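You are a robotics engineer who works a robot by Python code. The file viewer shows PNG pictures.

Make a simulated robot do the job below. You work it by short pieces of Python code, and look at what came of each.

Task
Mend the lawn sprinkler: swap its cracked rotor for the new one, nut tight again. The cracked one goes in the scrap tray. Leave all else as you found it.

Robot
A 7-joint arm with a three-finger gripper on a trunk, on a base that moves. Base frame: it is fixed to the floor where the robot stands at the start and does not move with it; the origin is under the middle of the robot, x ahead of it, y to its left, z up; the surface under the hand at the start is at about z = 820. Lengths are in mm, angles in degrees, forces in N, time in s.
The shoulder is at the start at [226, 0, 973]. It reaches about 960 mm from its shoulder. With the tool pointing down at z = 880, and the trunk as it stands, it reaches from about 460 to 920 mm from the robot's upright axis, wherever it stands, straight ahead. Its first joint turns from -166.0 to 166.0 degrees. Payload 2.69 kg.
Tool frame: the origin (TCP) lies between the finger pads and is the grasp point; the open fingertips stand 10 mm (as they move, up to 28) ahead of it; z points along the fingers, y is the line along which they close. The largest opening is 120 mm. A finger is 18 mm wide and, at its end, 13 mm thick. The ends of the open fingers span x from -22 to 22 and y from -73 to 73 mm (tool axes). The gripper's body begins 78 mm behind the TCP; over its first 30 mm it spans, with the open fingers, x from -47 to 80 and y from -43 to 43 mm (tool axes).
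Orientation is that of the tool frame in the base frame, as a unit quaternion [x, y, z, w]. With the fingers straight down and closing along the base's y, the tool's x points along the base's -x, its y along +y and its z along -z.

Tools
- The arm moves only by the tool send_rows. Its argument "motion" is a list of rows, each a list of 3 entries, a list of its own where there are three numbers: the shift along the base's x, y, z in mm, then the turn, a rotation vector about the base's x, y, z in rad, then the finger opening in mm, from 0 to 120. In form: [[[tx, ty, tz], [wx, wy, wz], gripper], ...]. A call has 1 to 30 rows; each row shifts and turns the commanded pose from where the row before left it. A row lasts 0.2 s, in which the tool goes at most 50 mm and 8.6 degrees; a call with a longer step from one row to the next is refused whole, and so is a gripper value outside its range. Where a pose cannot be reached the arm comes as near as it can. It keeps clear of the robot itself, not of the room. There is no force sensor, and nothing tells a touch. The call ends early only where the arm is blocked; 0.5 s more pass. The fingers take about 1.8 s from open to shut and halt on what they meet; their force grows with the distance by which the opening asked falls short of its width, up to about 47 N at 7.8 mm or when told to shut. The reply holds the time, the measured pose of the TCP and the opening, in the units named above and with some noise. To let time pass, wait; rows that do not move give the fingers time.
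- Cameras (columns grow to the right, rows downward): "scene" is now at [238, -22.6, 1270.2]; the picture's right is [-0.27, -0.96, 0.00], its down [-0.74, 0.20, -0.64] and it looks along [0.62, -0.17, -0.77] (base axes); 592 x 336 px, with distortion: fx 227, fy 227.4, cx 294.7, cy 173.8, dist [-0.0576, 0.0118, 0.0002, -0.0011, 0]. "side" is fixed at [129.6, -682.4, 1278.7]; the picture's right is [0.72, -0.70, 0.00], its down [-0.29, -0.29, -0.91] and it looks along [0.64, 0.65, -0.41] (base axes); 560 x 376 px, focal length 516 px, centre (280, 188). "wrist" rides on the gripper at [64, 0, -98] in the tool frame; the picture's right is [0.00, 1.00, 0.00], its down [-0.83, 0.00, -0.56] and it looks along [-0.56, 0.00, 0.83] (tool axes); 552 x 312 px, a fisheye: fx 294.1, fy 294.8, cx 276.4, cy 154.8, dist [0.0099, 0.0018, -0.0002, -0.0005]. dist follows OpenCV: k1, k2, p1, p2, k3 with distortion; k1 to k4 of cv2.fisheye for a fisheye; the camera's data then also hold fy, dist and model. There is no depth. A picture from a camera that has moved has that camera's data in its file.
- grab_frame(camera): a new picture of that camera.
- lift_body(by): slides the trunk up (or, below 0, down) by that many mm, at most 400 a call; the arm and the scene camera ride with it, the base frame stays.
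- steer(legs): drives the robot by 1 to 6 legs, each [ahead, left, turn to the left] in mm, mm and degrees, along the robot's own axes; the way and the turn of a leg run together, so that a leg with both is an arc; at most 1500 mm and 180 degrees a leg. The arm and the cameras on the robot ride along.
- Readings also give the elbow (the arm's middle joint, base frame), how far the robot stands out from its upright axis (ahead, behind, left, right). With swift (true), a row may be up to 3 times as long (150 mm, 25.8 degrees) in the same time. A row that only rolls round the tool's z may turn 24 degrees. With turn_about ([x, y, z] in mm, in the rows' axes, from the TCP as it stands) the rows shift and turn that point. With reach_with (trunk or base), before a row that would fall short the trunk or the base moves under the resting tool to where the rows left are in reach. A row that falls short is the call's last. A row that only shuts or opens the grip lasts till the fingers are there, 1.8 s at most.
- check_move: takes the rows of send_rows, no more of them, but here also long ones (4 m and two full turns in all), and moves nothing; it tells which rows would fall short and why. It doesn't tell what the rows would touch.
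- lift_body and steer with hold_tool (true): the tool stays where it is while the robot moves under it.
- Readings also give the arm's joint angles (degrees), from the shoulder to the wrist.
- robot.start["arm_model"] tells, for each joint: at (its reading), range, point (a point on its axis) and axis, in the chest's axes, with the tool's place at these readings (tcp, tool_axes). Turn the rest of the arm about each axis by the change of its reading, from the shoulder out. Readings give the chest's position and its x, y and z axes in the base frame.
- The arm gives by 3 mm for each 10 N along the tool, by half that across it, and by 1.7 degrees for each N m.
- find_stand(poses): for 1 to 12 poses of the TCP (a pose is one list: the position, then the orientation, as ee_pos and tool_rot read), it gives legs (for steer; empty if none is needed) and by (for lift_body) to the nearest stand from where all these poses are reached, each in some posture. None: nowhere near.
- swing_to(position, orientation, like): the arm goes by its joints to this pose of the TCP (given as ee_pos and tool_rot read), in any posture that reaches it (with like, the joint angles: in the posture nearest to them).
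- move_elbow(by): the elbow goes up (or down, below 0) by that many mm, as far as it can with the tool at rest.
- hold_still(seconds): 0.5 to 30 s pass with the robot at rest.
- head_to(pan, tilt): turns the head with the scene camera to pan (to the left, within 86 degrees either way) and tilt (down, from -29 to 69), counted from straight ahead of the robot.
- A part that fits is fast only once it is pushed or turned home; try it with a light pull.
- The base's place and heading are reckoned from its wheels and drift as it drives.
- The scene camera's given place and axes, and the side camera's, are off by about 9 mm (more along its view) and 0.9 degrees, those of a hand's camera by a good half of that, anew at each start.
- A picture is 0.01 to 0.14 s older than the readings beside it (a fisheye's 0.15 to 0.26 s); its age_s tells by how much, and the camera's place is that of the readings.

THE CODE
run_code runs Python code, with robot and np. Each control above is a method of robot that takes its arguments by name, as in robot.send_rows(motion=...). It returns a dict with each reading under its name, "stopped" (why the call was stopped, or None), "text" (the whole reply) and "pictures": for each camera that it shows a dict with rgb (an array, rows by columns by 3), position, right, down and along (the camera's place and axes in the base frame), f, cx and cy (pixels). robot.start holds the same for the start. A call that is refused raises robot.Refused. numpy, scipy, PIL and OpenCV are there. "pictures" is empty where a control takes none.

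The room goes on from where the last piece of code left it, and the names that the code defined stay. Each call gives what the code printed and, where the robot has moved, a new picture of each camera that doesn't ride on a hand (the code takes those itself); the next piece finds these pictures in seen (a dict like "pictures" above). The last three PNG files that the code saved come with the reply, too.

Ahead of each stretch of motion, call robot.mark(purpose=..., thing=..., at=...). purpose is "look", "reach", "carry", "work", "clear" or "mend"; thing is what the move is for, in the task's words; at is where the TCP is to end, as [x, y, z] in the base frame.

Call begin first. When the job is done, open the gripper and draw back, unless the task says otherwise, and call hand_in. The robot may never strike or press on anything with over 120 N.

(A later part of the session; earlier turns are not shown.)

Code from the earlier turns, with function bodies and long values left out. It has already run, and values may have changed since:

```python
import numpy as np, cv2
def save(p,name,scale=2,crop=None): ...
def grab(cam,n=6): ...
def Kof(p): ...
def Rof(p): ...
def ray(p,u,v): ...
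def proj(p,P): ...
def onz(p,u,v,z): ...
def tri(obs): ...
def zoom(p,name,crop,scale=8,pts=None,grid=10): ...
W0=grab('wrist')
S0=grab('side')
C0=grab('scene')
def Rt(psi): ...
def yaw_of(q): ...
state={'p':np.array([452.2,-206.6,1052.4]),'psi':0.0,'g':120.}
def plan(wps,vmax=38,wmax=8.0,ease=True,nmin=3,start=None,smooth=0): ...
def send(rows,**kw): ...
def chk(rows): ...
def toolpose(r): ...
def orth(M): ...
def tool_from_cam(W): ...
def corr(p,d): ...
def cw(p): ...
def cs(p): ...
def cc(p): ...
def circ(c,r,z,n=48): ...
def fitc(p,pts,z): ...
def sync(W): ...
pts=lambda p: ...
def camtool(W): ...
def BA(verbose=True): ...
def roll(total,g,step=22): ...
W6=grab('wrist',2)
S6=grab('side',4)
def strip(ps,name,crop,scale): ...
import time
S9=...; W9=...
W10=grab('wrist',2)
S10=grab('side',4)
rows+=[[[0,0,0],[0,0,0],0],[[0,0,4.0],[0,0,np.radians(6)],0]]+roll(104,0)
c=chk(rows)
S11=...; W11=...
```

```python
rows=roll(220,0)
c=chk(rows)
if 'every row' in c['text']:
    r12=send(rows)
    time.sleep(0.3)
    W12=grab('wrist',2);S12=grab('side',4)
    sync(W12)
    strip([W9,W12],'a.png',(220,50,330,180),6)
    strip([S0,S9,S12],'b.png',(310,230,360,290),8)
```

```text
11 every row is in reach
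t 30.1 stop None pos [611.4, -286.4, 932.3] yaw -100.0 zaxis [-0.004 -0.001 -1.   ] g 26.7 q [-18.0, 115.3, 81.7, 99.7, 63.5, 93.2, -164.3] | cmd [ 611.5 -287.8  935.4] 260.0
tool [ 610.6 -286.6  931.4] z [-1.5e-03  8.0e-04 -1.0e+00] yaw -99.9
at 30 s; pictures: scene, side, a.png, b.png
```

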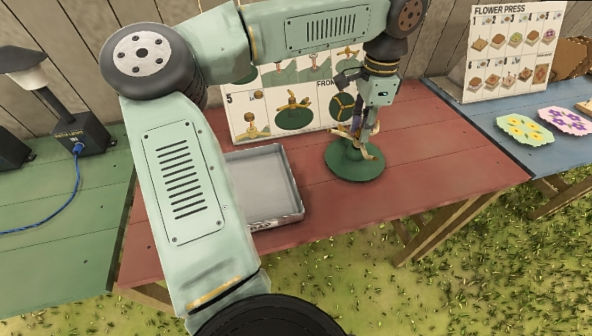

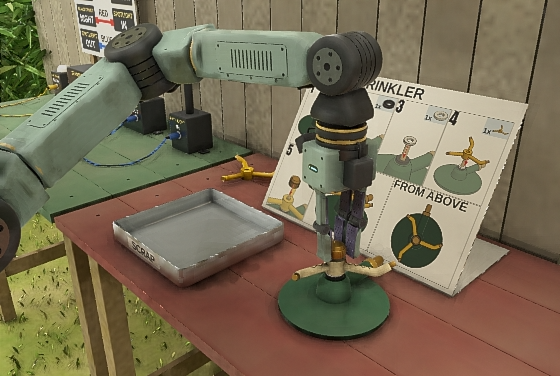

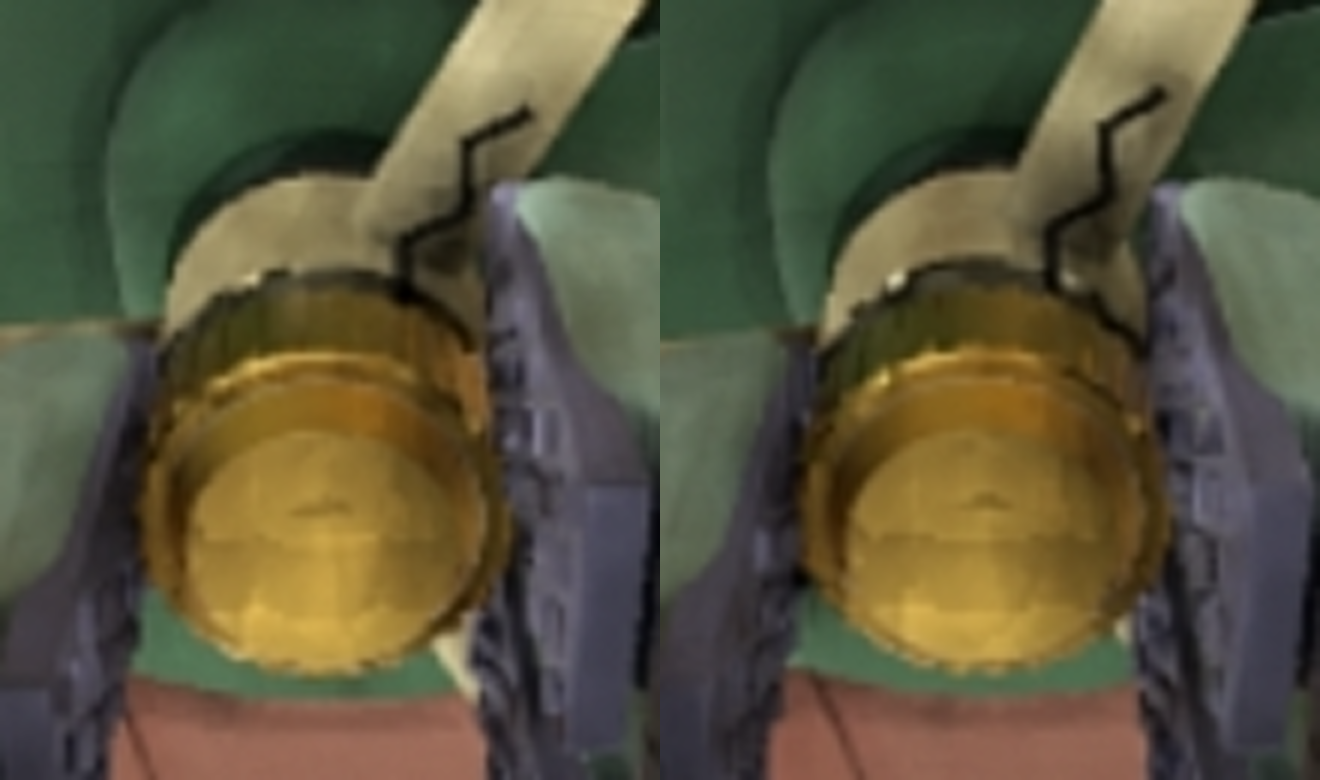

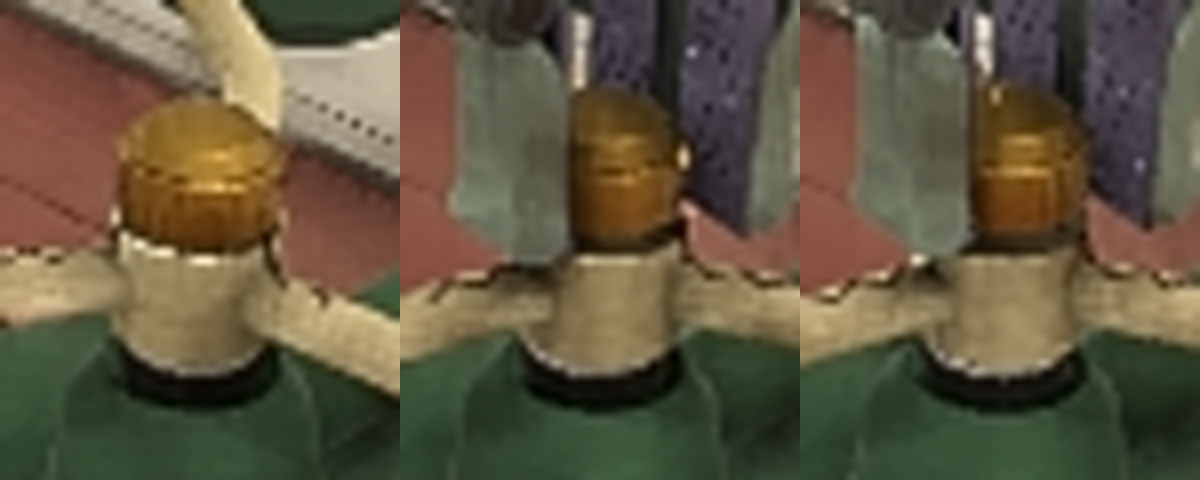

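```python
rows=[[[0,0,-2.9],[0,0,0],0],[[0,0,0],[0,0,0],38]]+roll(-330,38,23.6)
rows[-1][2]=33
rows+=[[[0,0,0],[0,0,0],0],[[0,0,4.0],[0,0,np.radians(6)],0]]+roll(124,0)
c=chk(rows)
if 'every row' in c['text']:
    r13=send(rows)
    time.sleep(0.3)
    W13=grab('wrist',2);S13=grab('side',4)
    sync(W13)
    strip([W11,W13],'a.png',(220,50,330,180),6)
    strip([S0,S11,S13],'b.png',(310,230,360,290),8)
```

```text
26 every row is in reach
t 37.0 stop None pos [611.8, -287.0, 931.7] yaw 60.0 zaxis [ 0.002  0.001 -1.   ] g 26.7 q [-17.2, 111.8, 78.8, 99.8, 66.7, 96.7, 34.0] | cmd [ 611.5 -287.8  936.5] 60.0
tool [ 611.8 -286.4  932.4] z [ 0.0014  0.001  -1.    ] yaw 60.1
at 37 s; pictures: scene, side, a.png, b.png
```

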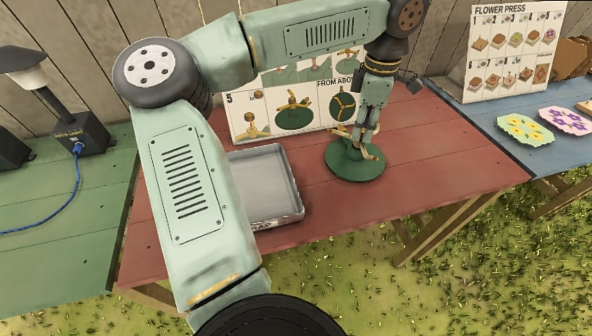

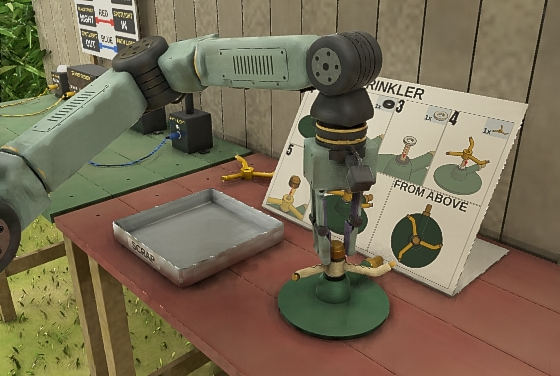

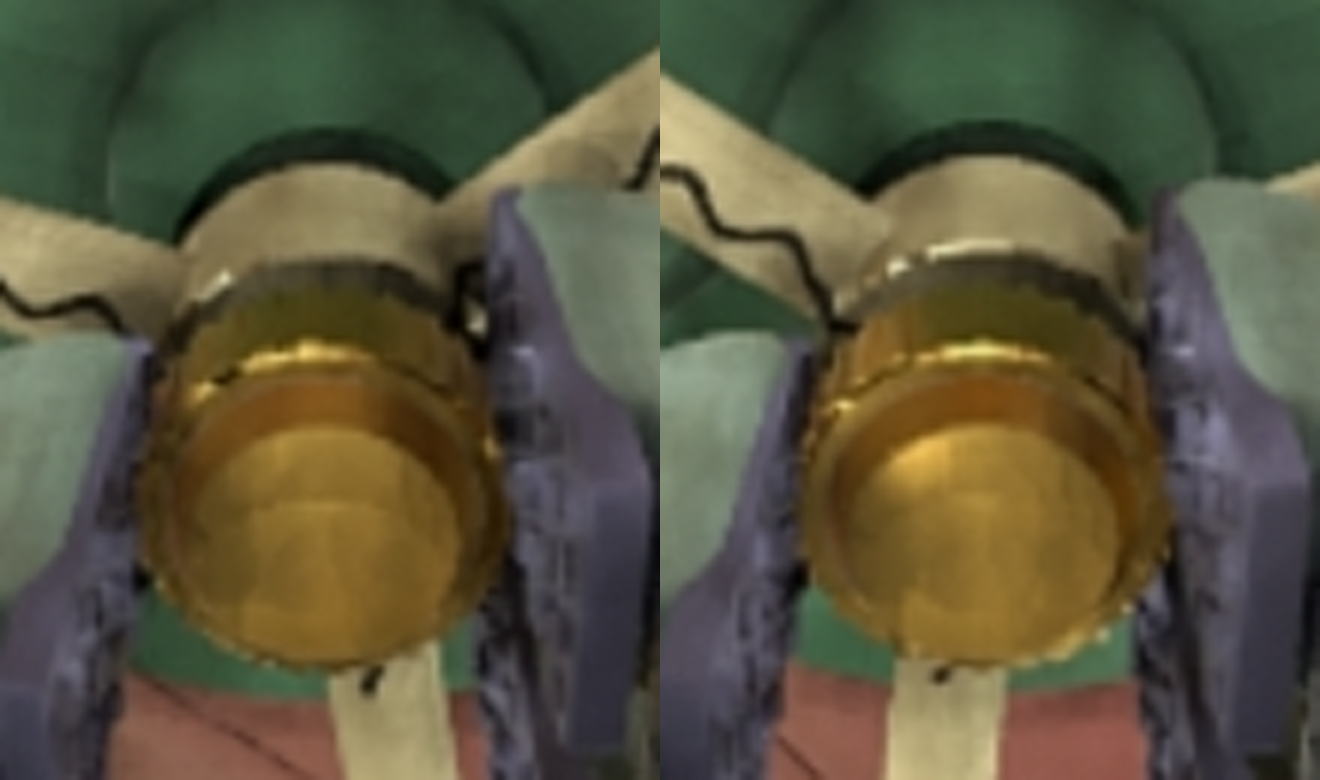

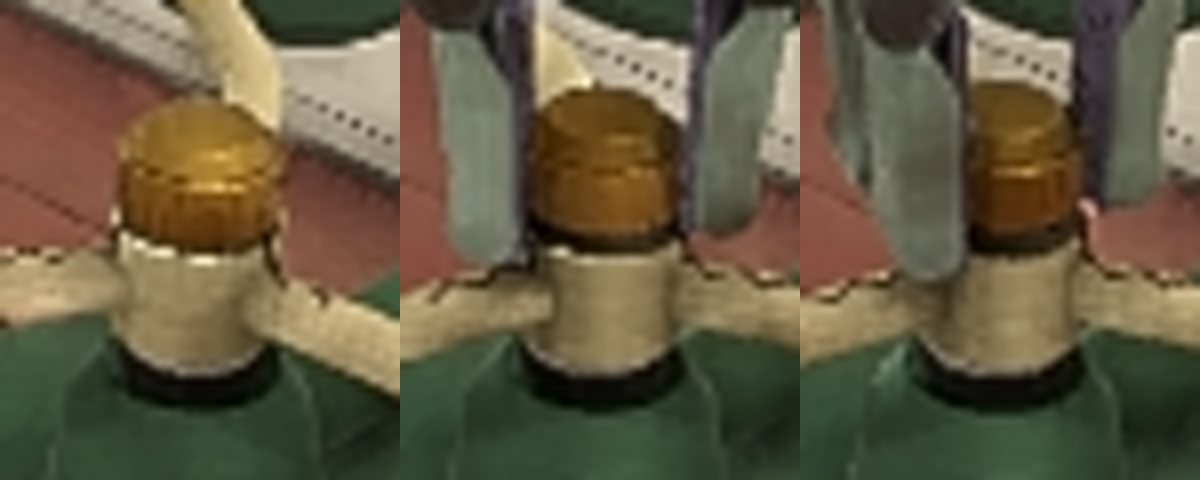

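```python
rows=roll(200,0)
c=chk(rows)
if 'every row' in c['text']:
    r14=send(rows)
    time.sleep(0.3)
    W14=grab('wrist',2);S14=grab('side',4)
    sync(W14)
    strip([W12,W14],'a.png',(220,50,330,180),6)
    strip([S0,S12,S14],'b.png',(310,230,360,290),8)
```

```text
11 every row is in reach
t 39.5 stop None pos [610.6, -287.2, 932.3] yaw -100.2 zaxis [-0.003 -0.003 -1.   ] g 26.7 q [-18.0, 114.5, 80.9, 99.7, 64.1, 93.9, -164.5] | cmd [ 611.5 -287.8  936.5] 260.0
tool [ 609.4 -286.8  933.3] z [-4.e-03 -3.e-04 -1.e+00] yaw -100.1
at 39 s; pictures: scene, side, a.png, b.png
```

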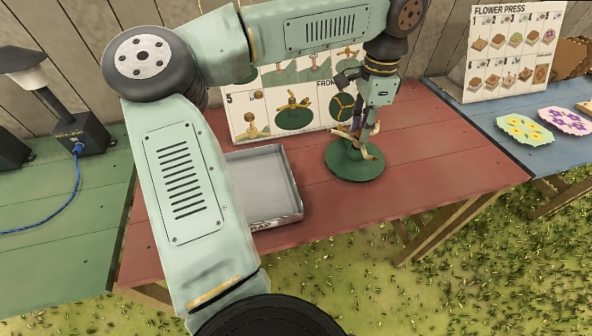

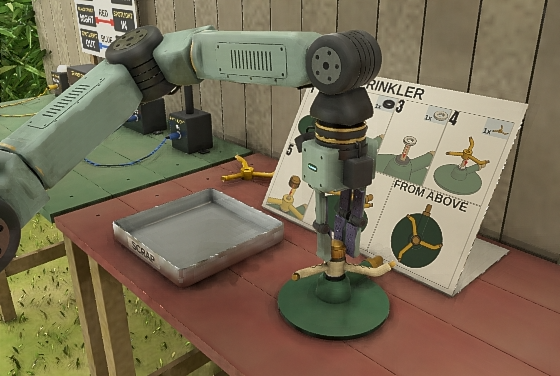

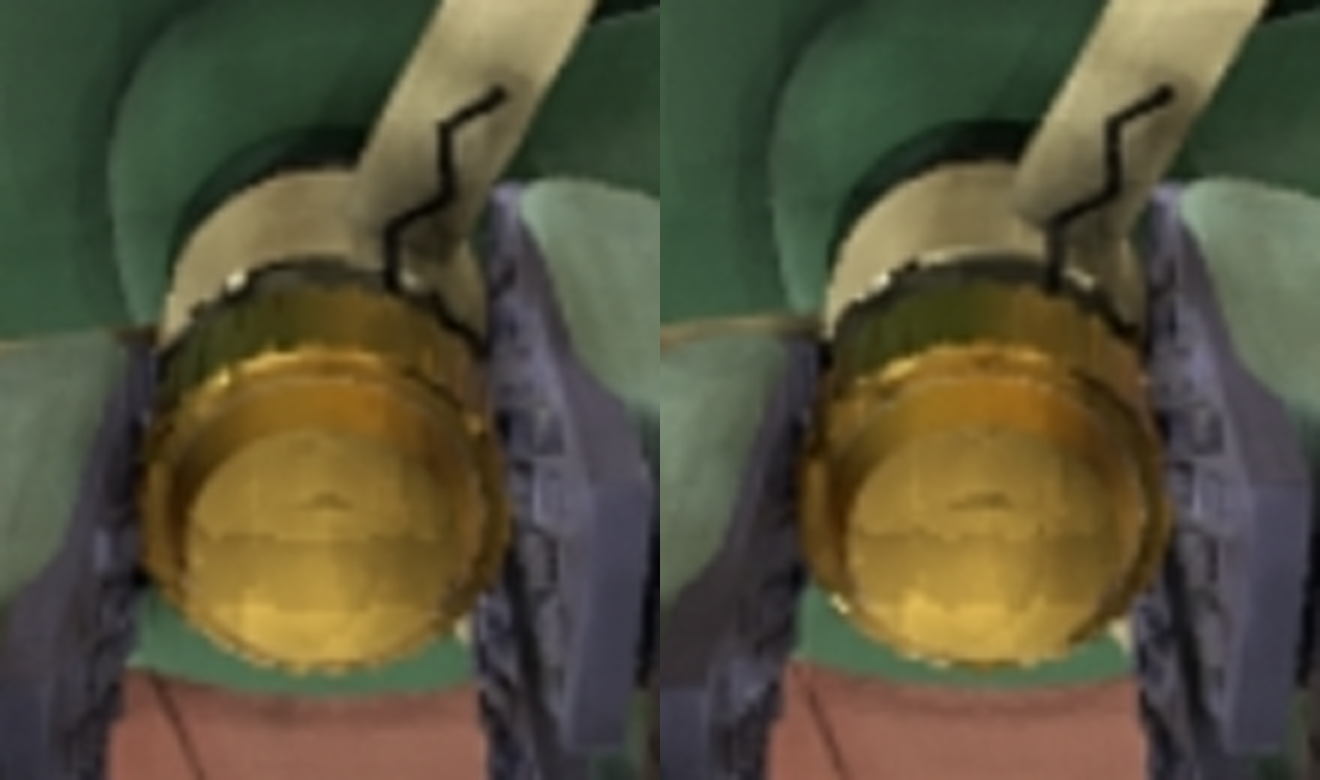

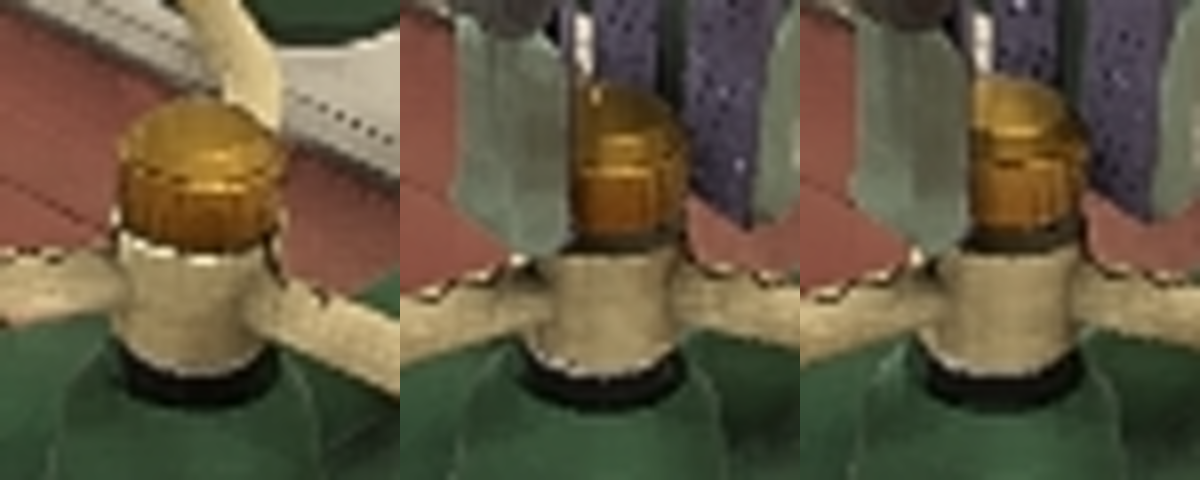

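```python
turned=1316
def zlag(r):
    time.sleep(0.3); W=grab('wrist',2); p,M=tool_from_cam(W); z=(p[2]+r['ee_pos'][2])/2
    print('turned',turned,'z',round(z,1),'lag',round(state['p'][2]-z,1)); return state['p'][2]-z,W
def stroke_off():
    global turned
    rows=[[[0,0,-2.9],[0,0,0],0],[[0,0,0],[0,0,0],38]]+roll(-330,38,23.6)
    rows[-1][2]=33
    rows+=[[[0,0,0],[0,0,0],0],[[0,0,4.0],[0,0,np.radians(6)],0]]+roll(154,0,23)
    r=send(rows); turned+=160
    lag,W=zlag(r)
    if lag<2.0 or r['stopped']: return r,W,lag
    r=send(roll(170,0)); turned+=170
    lag,W=zlag(r)
    return r,W,lag
r15,W15,lag=stroke_off()
S15=grab('side',4)
strip([W14,W15],'a.png',(220,50,330,180),6)
strip([S0,S14,S15],'b.png',(310,230,360,290),8)
```

```text
t 46.4 stop None pos [611.7, -287.5, 938.8] yaw 90.0 zaxis [ 0.004 -0.001 -1.   ] g 26.7 q [-17.3, 111.9, 78.3, 99.4, 66.6, 97.1, 4.2] | cmd [ 611.5 -287.8  937.6] 90.0
turned 1476 z 938.7 lag -1.1
at 46 s; pictures: scene, side, a.png, b.png
```

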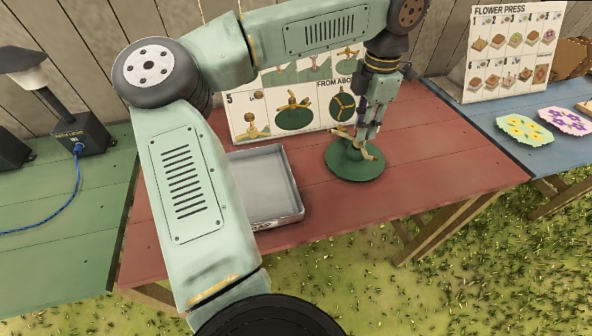

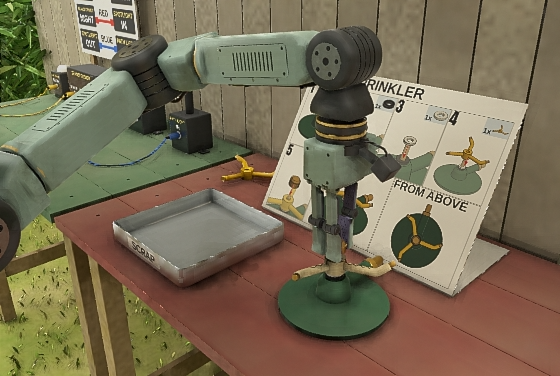

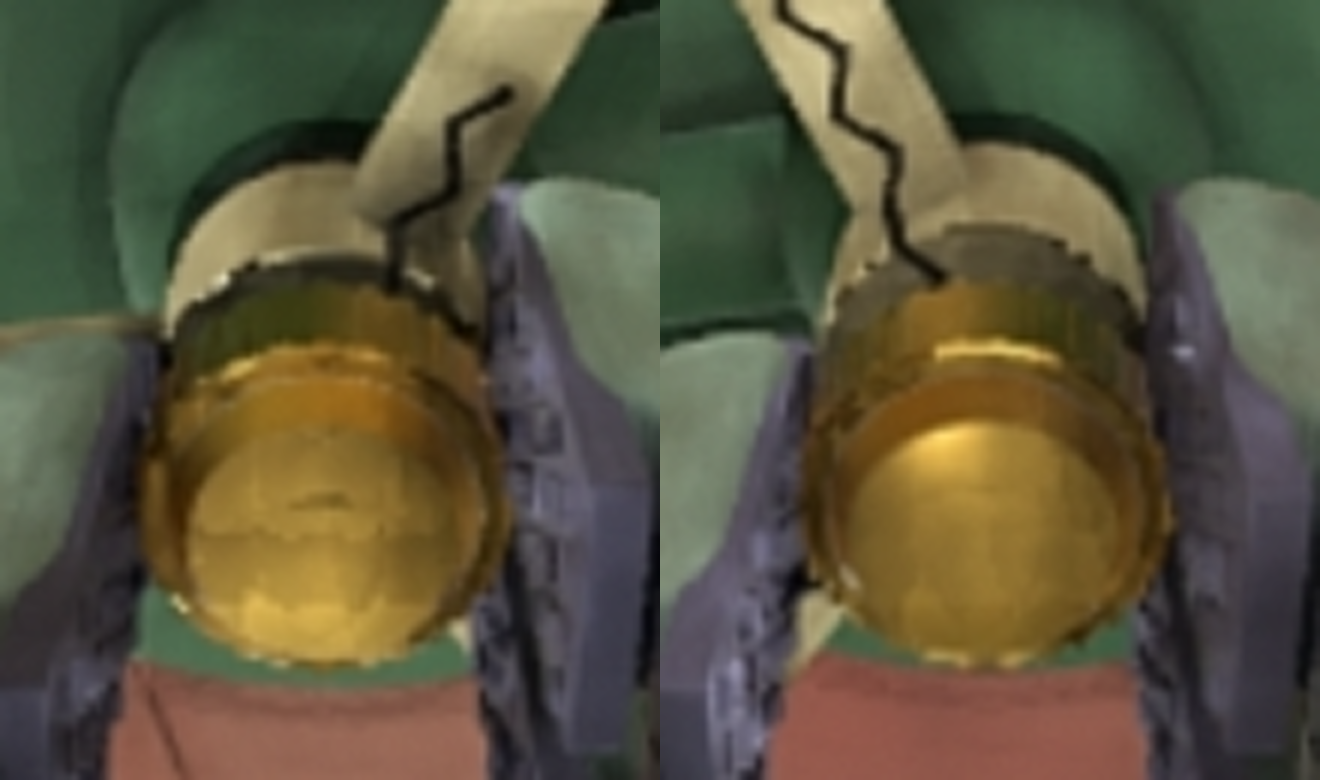

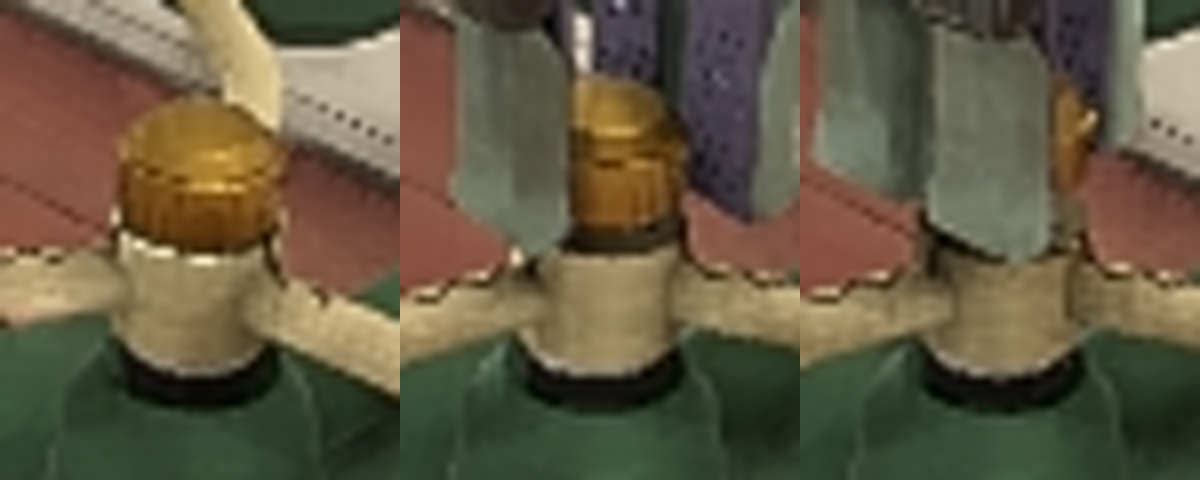

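```python
save(W15,'a.png',2)
zoom(S15,'b.png',(210,140,290,195),14)
C15=grab('scene',3)
Sc=cs(S15)
print(proj(Sc,[[515,-185,821],[520,-400,821]]))
print('edge',[onz(cw(W0),u,v,821).round() for u,v in ((276,18),(150,24),(400,22))])
print('wall',[onz(cc(C0),u,v,821).round() for u,v in ((190,111),(220,107))],onz(Sc,258,153,821).round(),onz(Sc,275,159,821).round(), onz(Sc,540,254,821).round())
```

```text
[[236.80746032 299.53905313]
 [354.43173839 375.67789855]]
edge [array([ 428., -205.,  821.]), array([ 426., -350.,  821.]), array([423., -63., 821.])]
wall [array([954., 147., 821.]), array([949.,  47., 821.])] [950. 260. 821.] [951. 198. 821.] [ 960. -442.  821.]
at 46 s; pictures: a.png, b.png
```

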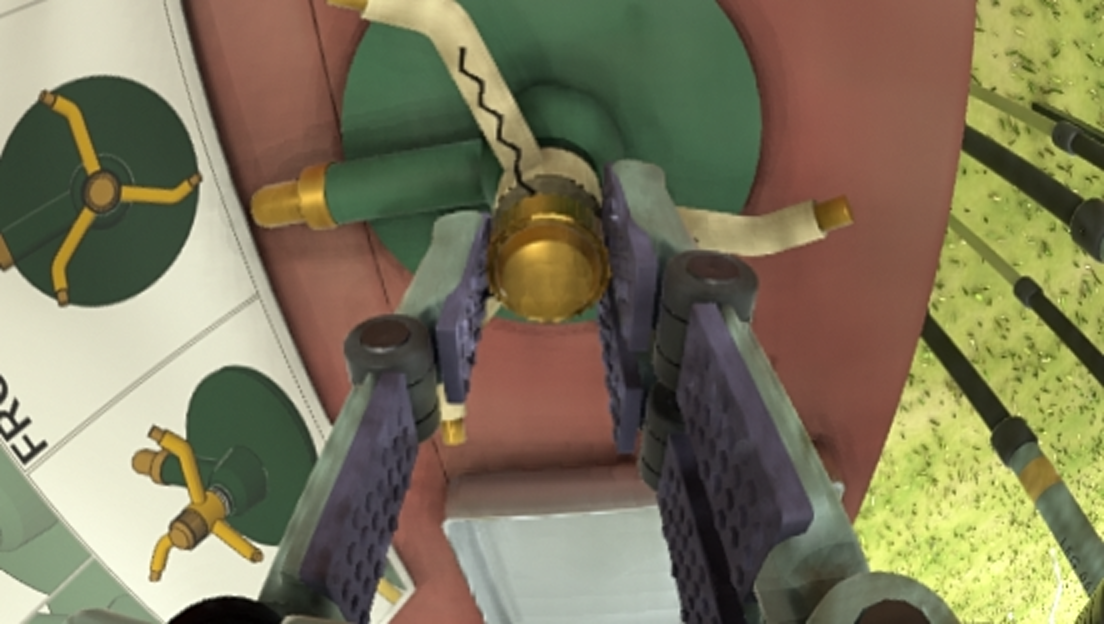

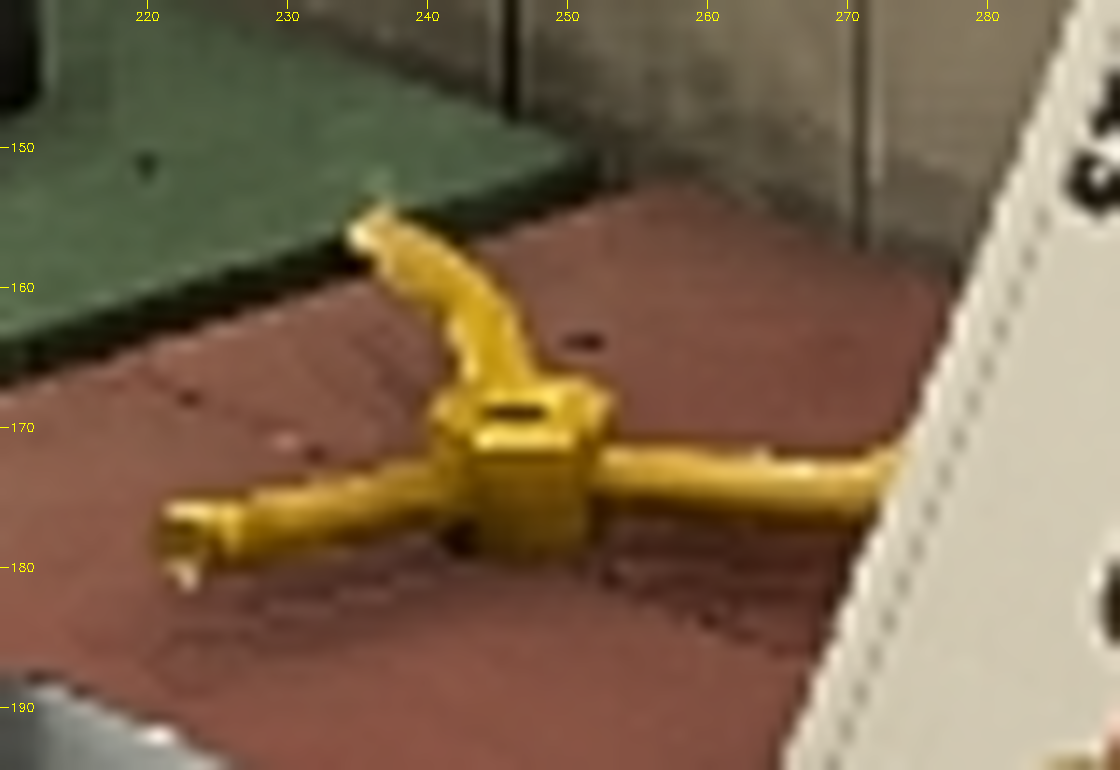

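```python
ax=np.array([611.0,-286.9])
for u,v in ((417,106.3),(226.5,215.5)):
    P=onz(cw(W15),u-0.25,v-0.25,901.3); d=P[:2]-ax; print(P.round(1),np.hypot(*d).round(1),np.degrees(np.arctan2(d[1],d[0])).round(1)-13.3)
H=onz(Sc,246.3,168.8,844.5); print('new hub',H.round(1))
for u,v in ((222.5,177.3),(236.3,155.8)):
    P=onz(Sc,u,v,847.3); d=P[:2]-H[:2]; print(P.round(1),np.hypot(*d).round(1),np.degrees(np.arctan2(d[1],d[0])).round(1)-13.3)
P=onz(cw(W0),423.8,268.5,847.3);d=P[:2]-H[:2]; print(P.round(1),np.hypot(*d).round(1),np.degrees(np.arctan2(d[1],d[0])).round(1)-13.3)
P=onz(cc(C0),201.7,118,847.3);d=P[:2]-H[:2]; print(P.round(1),np.hypot(*d).round(1),np.degrees(np.arctan2(d[1],d[0])).round(1)-13.3)
```

```text
[ 533.9 -294.7  901.3] 77.5 -187.60000000000002
[ 642.1 -214.8  901.3] 78.5 53.3
new hub [820.5 152.6 844.5]
[747.8 145.7 847.3] 73.1 -187.9
[853.  227.6 847.3] 81.7 53.3
[864.   97.  847.3] 70.6 -65.3
[864.5  99.9 847.3] 68.7 -63.5
at 46 s; pictures: none, as the robot has not moved
```

```python
state['p']=np.array([611.5,-287.4,938.2])
NUT=np.array([515.,-188.])
rows=plan([([611.5,-287.4,968],90,0),([NUT[0],NUT[1],958],84,0),([NUT[0],NUT[1],860],83,0)],vmax=28,smooth=0.7)
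c=chk(rows)
print(np.round(state['p']+np.cumsum([x[0] for x in rows],0),0))
if 'every row' in c['text']:
    robot.mark(purpose='carry',thing='nut',at=[515,-188,850])
    r16=send(rows)
    time.sleep(0.3)
    W16=grab('wrist',3);S16=grab('side',6);C16=grab('scene',4)
    sync(W16)
    save(W16,'a.png',2)
    zoom(S16,'b.png',(200,225,400,345),6)
    zoom(S16,'c.png',(310,230,360,290),16)
```

```text
12 every row is in reach
[[ 612. -287.  947.]
 [ 608. -284.  962.]
 [ 594. -269.  966.]
 [ 576. -250.  964.]
 [ 558. -232.  962.]
 [ 540. -213.  961.]
 [ 523. -196.  957.]
 [ 515. -188.  941.]
 [ 515. -188.  916.]
 [ 515. -188.  890.]
 [ 515. -188.  869.]
 [ 515. -188.  860.]]
t 49.1 stop None pos [516.3, -187.6, 858.5] yaw 83.0 zaxis [-0.003  0.    -1.   ] g 26.7 q [-35.6, 104.7, 75.1, 130.3, 69.1, 91.6, 0.0] | cmd [ 515. -188.  860.] 83.0
tool [ 516.9 -186.   860.1] z [-0.001   0.0027 -1.    ] yaw 83.1
at 49 s; pictures: scene, side, a.png, b.png, c.png
```

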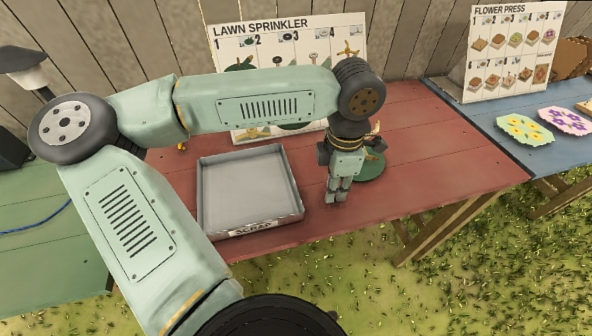

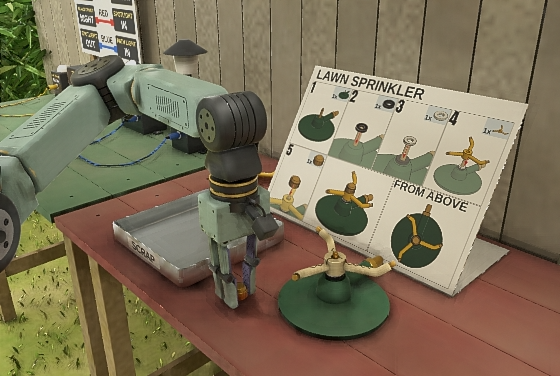

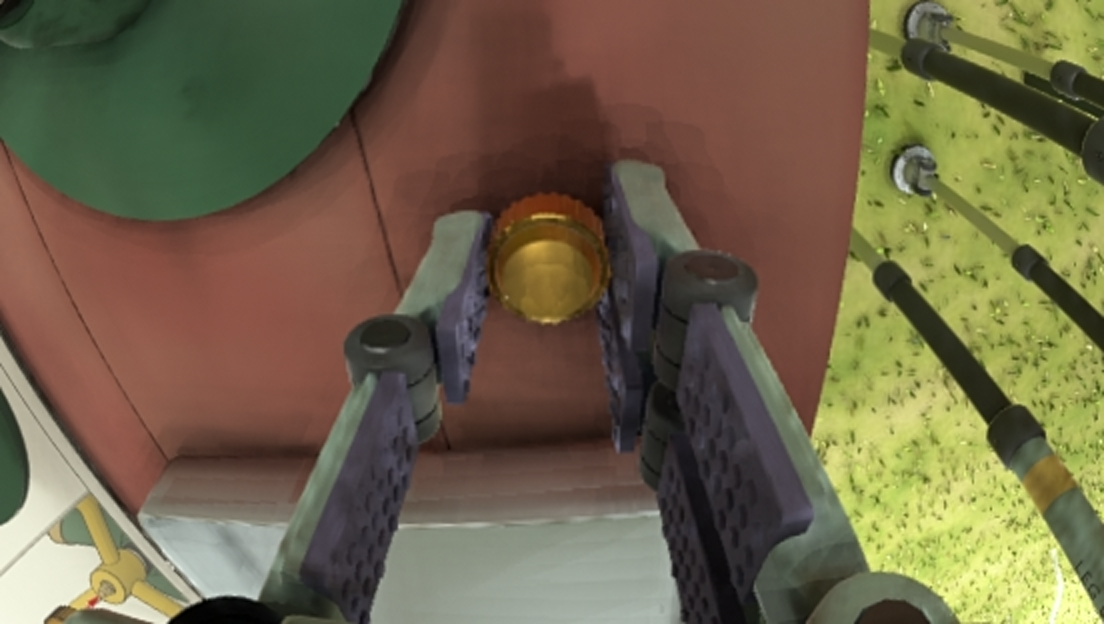

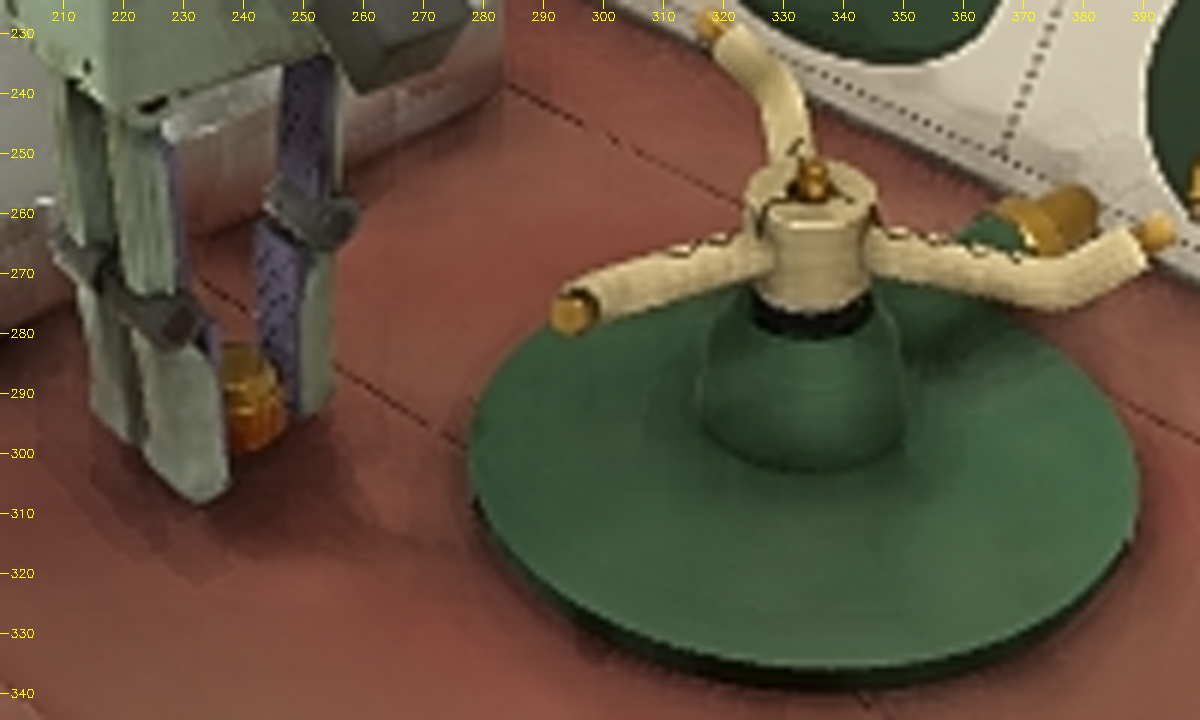

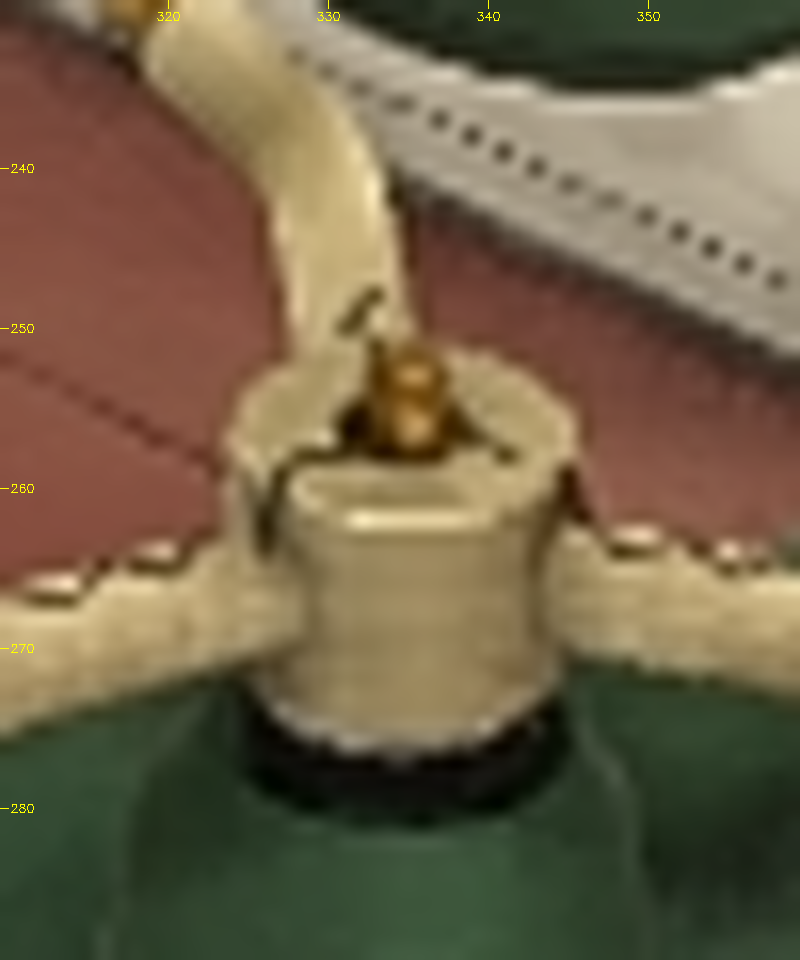

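```python
r17=send([[[0,0,-6],[0,0,0],0],[[0,0,-4],[0,0,0],0],[[0,0,-2],[0,0,0],0]])
lag,W17=zlag(r17); sync(W17)
S17=grab('side',4)
strip([W16,W17],'a.png',(220,50,330,180),6)
strip([S16,S17],'b.png',(205,260,265,325),10)
```

```text
t 49.8 stop None pos [514.5, -187.1, 848.3] yaw 83.2 zaxis [ 0.     0.003 -1.   ] g 26.7 q [-35.3, 104.2, 76.6, 130.9, 70.5, 90.7, -0.5] | cmd [ 515. -188.  848.] 83.0
turned 1476 z 848.4 lag -0.4
tool [ 515.4 -187.7  848.6] z [-2.e-04  3.e-03 -1.e+00] yaw 83.3
at 50 s; pictures: scene, side, a.png, b.png
```

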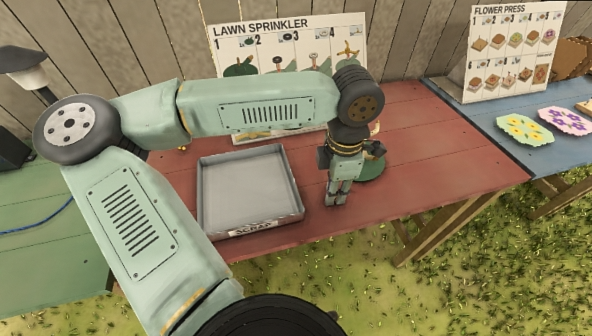

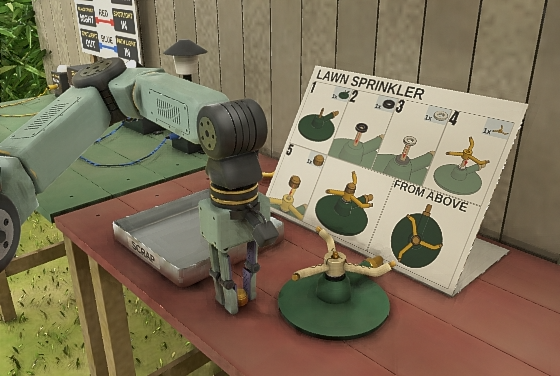

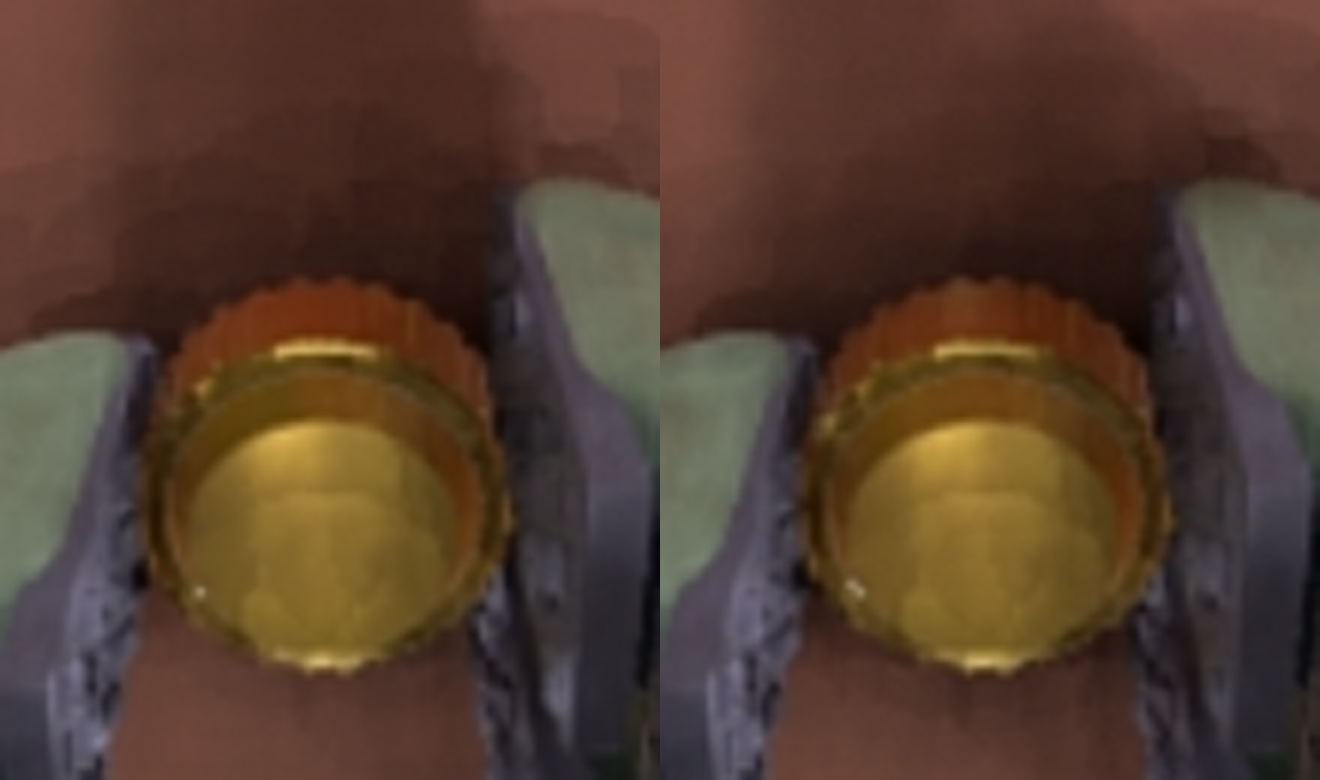

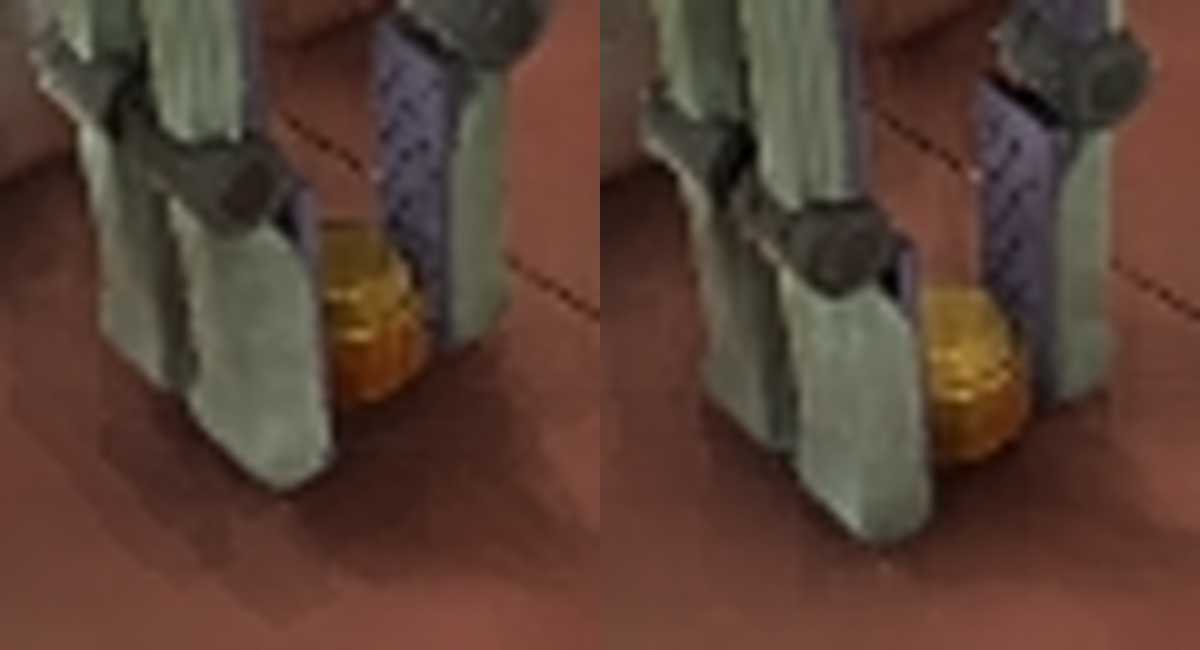

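```python
def darkline(p,pts,horizontal=False,w=4):
    g=p['rgb'].astype(float).mean(2); out=[]
    for u,v in pts:
        u=int(u);v=int(v)
        if horizontal: s=g[v-w:v+w+1,u-1:u+2].mean(1)
        else: s=g[v-1:v+2,u-w:u+w+1].mean(0)
        d=np.clip(np.median(s)-s,0,None); d[d<0.4*d.max()]=0; c=(d*np.arange(-w,w+1)).sum()/d.sum()
        out.append((u,v+c) if horizontal else (u+c,v))
    return out
zoom(W17,'a.png',(0,0,276,260),4,grid=20)
l0=darkline(W0,[(145,125),(160,125),(280,125),(300,125),(330,125)],True)
l16=darkline(W16,[(178,62),(182,80),(188,100),(193,120),(198,138)])
for z in (817,819,821,823):
    print(z,[onz(cw(W0),u,v,z)[:2].round(1).tolist() for u,v in l0],[onz(cw(W16),u,v,z)[:2].round(1).tolist() for u,v in l16])
```

```text
817 [[560.9, -382.7], [560.9, -360.0], [562.1, -199.1], [562.0, -173.4], [561.9, -134.4]] [[562.2, -219.6], [561.7, -209.6], [562.0, -198.2], [561.8, -186.0], [561.8, -174.4]]
819 [[559.9, -381.7], [559.8, -359.0], [561.0, -199.1], [560.9, -173.6], [560.9, -134.8]] [[561.5, -220.1], [561.0, -210.2], [561.2, -198.9], [561.0, -186.9], [561.0, -175.5]]
821 [[558.9, -380.6], [558.8, -358.1], [560.0, -199.1], [559.9, -173.8], [559.8, -135.2]] [[560.7, -220.6], [560.2, -210.8], [560.5, -199.7], [560.3, -187.9], [560.3, -176.6]]
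823 [[557.8, -379.5], [557.7, -357.2], [558.9, -199.2], [558.8, -174.0], [558.7, -135.6]] [[559.9, -221.0], [559.4, -211.4], [559.7, -200.4], [559.5, -188.8], [559.5, -177.7]]
at 50 s; pictures: a.png
```

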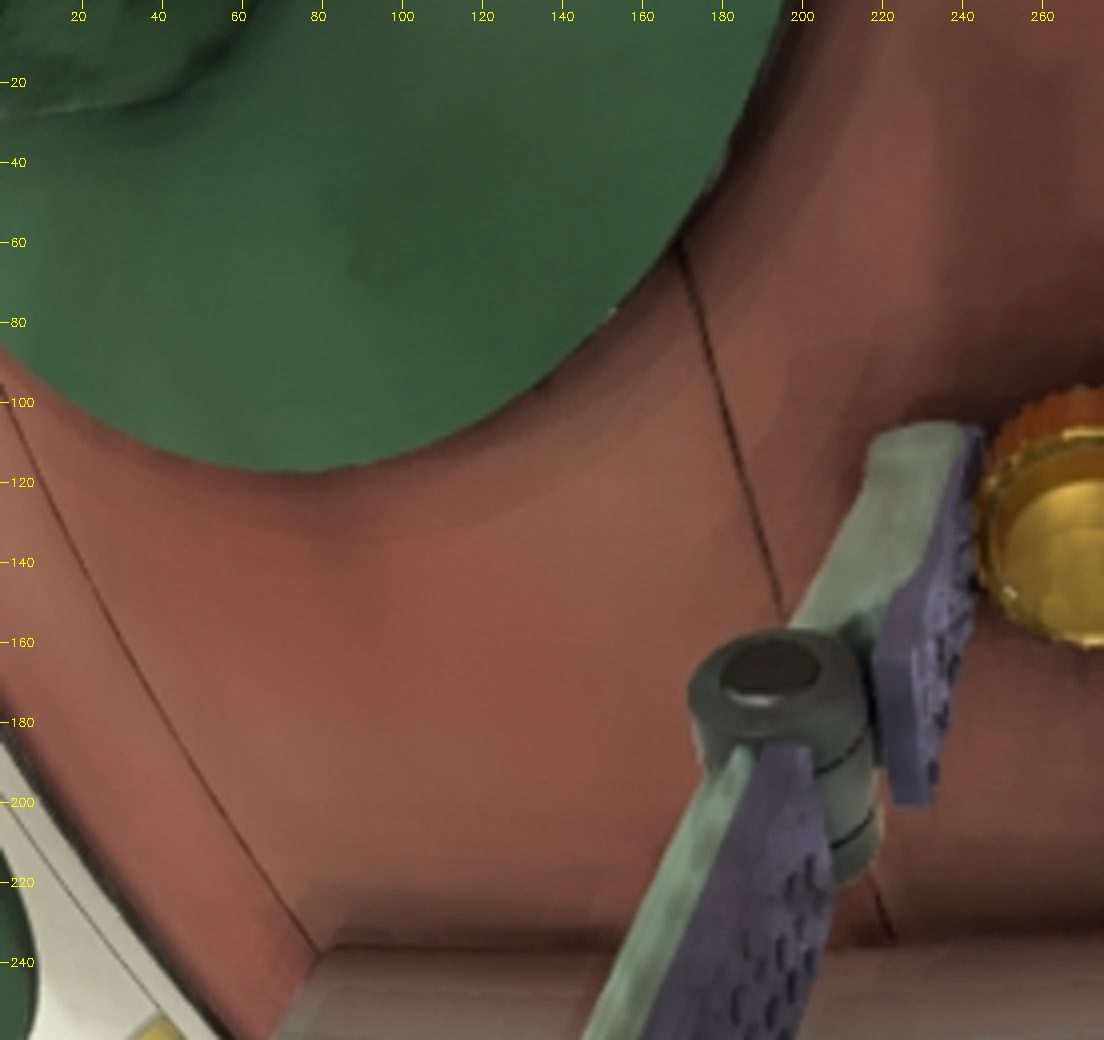

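```python
robot.mark(purpose='clear',thing='nut',at=[515,-188,900])
r18=send([[[0,0,0],[0,0,0],42]])
time.sleep(0.3)
W18=grab('wrist',2)
robot.mark(purpose='reach',thing='cracked rotor',at=[611,-287,920])
rows=plan([([515,-188,952],83,42),([611,-287,956],83,42),([611,-287,938],83,42)],vmax=30,smooth=0.6)
c=chk(rows)
print(np.round(state['p']+np.cumsum([x[0] for x in rows],0),0))
if 'every row' in c['text']:
    r19=send(rows)
    time.sleep(0.3)
    W19=grab('wrist',4);S19=grab('side',6);C19=grab('scene',4)
    sync(W19)
    save(W19,'a.png',2)
    zoom(W19,'b.png',(220,50,340,160),9)
    strip([S17,S19],'c.png',(205,260,265,325),10)
```

```text
t 50.6 stop None pos [514.0, -187.3, 848.2] yaw 83.2 zaxis [ 0.001  0.001 -1.   ] g 41.6 q [-35.4, 104.2, 76.6, 131.1, 70.6, 90.6, -0.6] | cmd [ 515. -188.  848.] 83.0
11 every row is in reach
[[ 515. -188.  858.]
 [ 515. -188.  880.]
 [ 515. -188.  908.]
 [ 515. -188.  936.]
 [ 524. -197.  952.]
 [ 543. -217.  953.]
 [ 562. -237.  954.]
 [ 582. -257.  955.]
 [ 601. -277.  955.]
 [ 611. -287.  948.]
 [ 611. -287.  938.]]
t 53.2 stop None pos [609.0, -286.5, 937.0] yaw 83.2 zaxis [ 0.     0.003 -1.   ] g 42.0 q [-17.0, 110.9, 77.6, 99.5, 67.1, 98.2, 10.4] | cmd [ 611. -287.  938.] 83.0
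tool [ 609.5 -287.3  937.4] z [-8.0e-04  2.4e-03 -1.0e+00] yaw 83.2
at 53 s; pictures: scene, side, a.png, b.png, c.png
```

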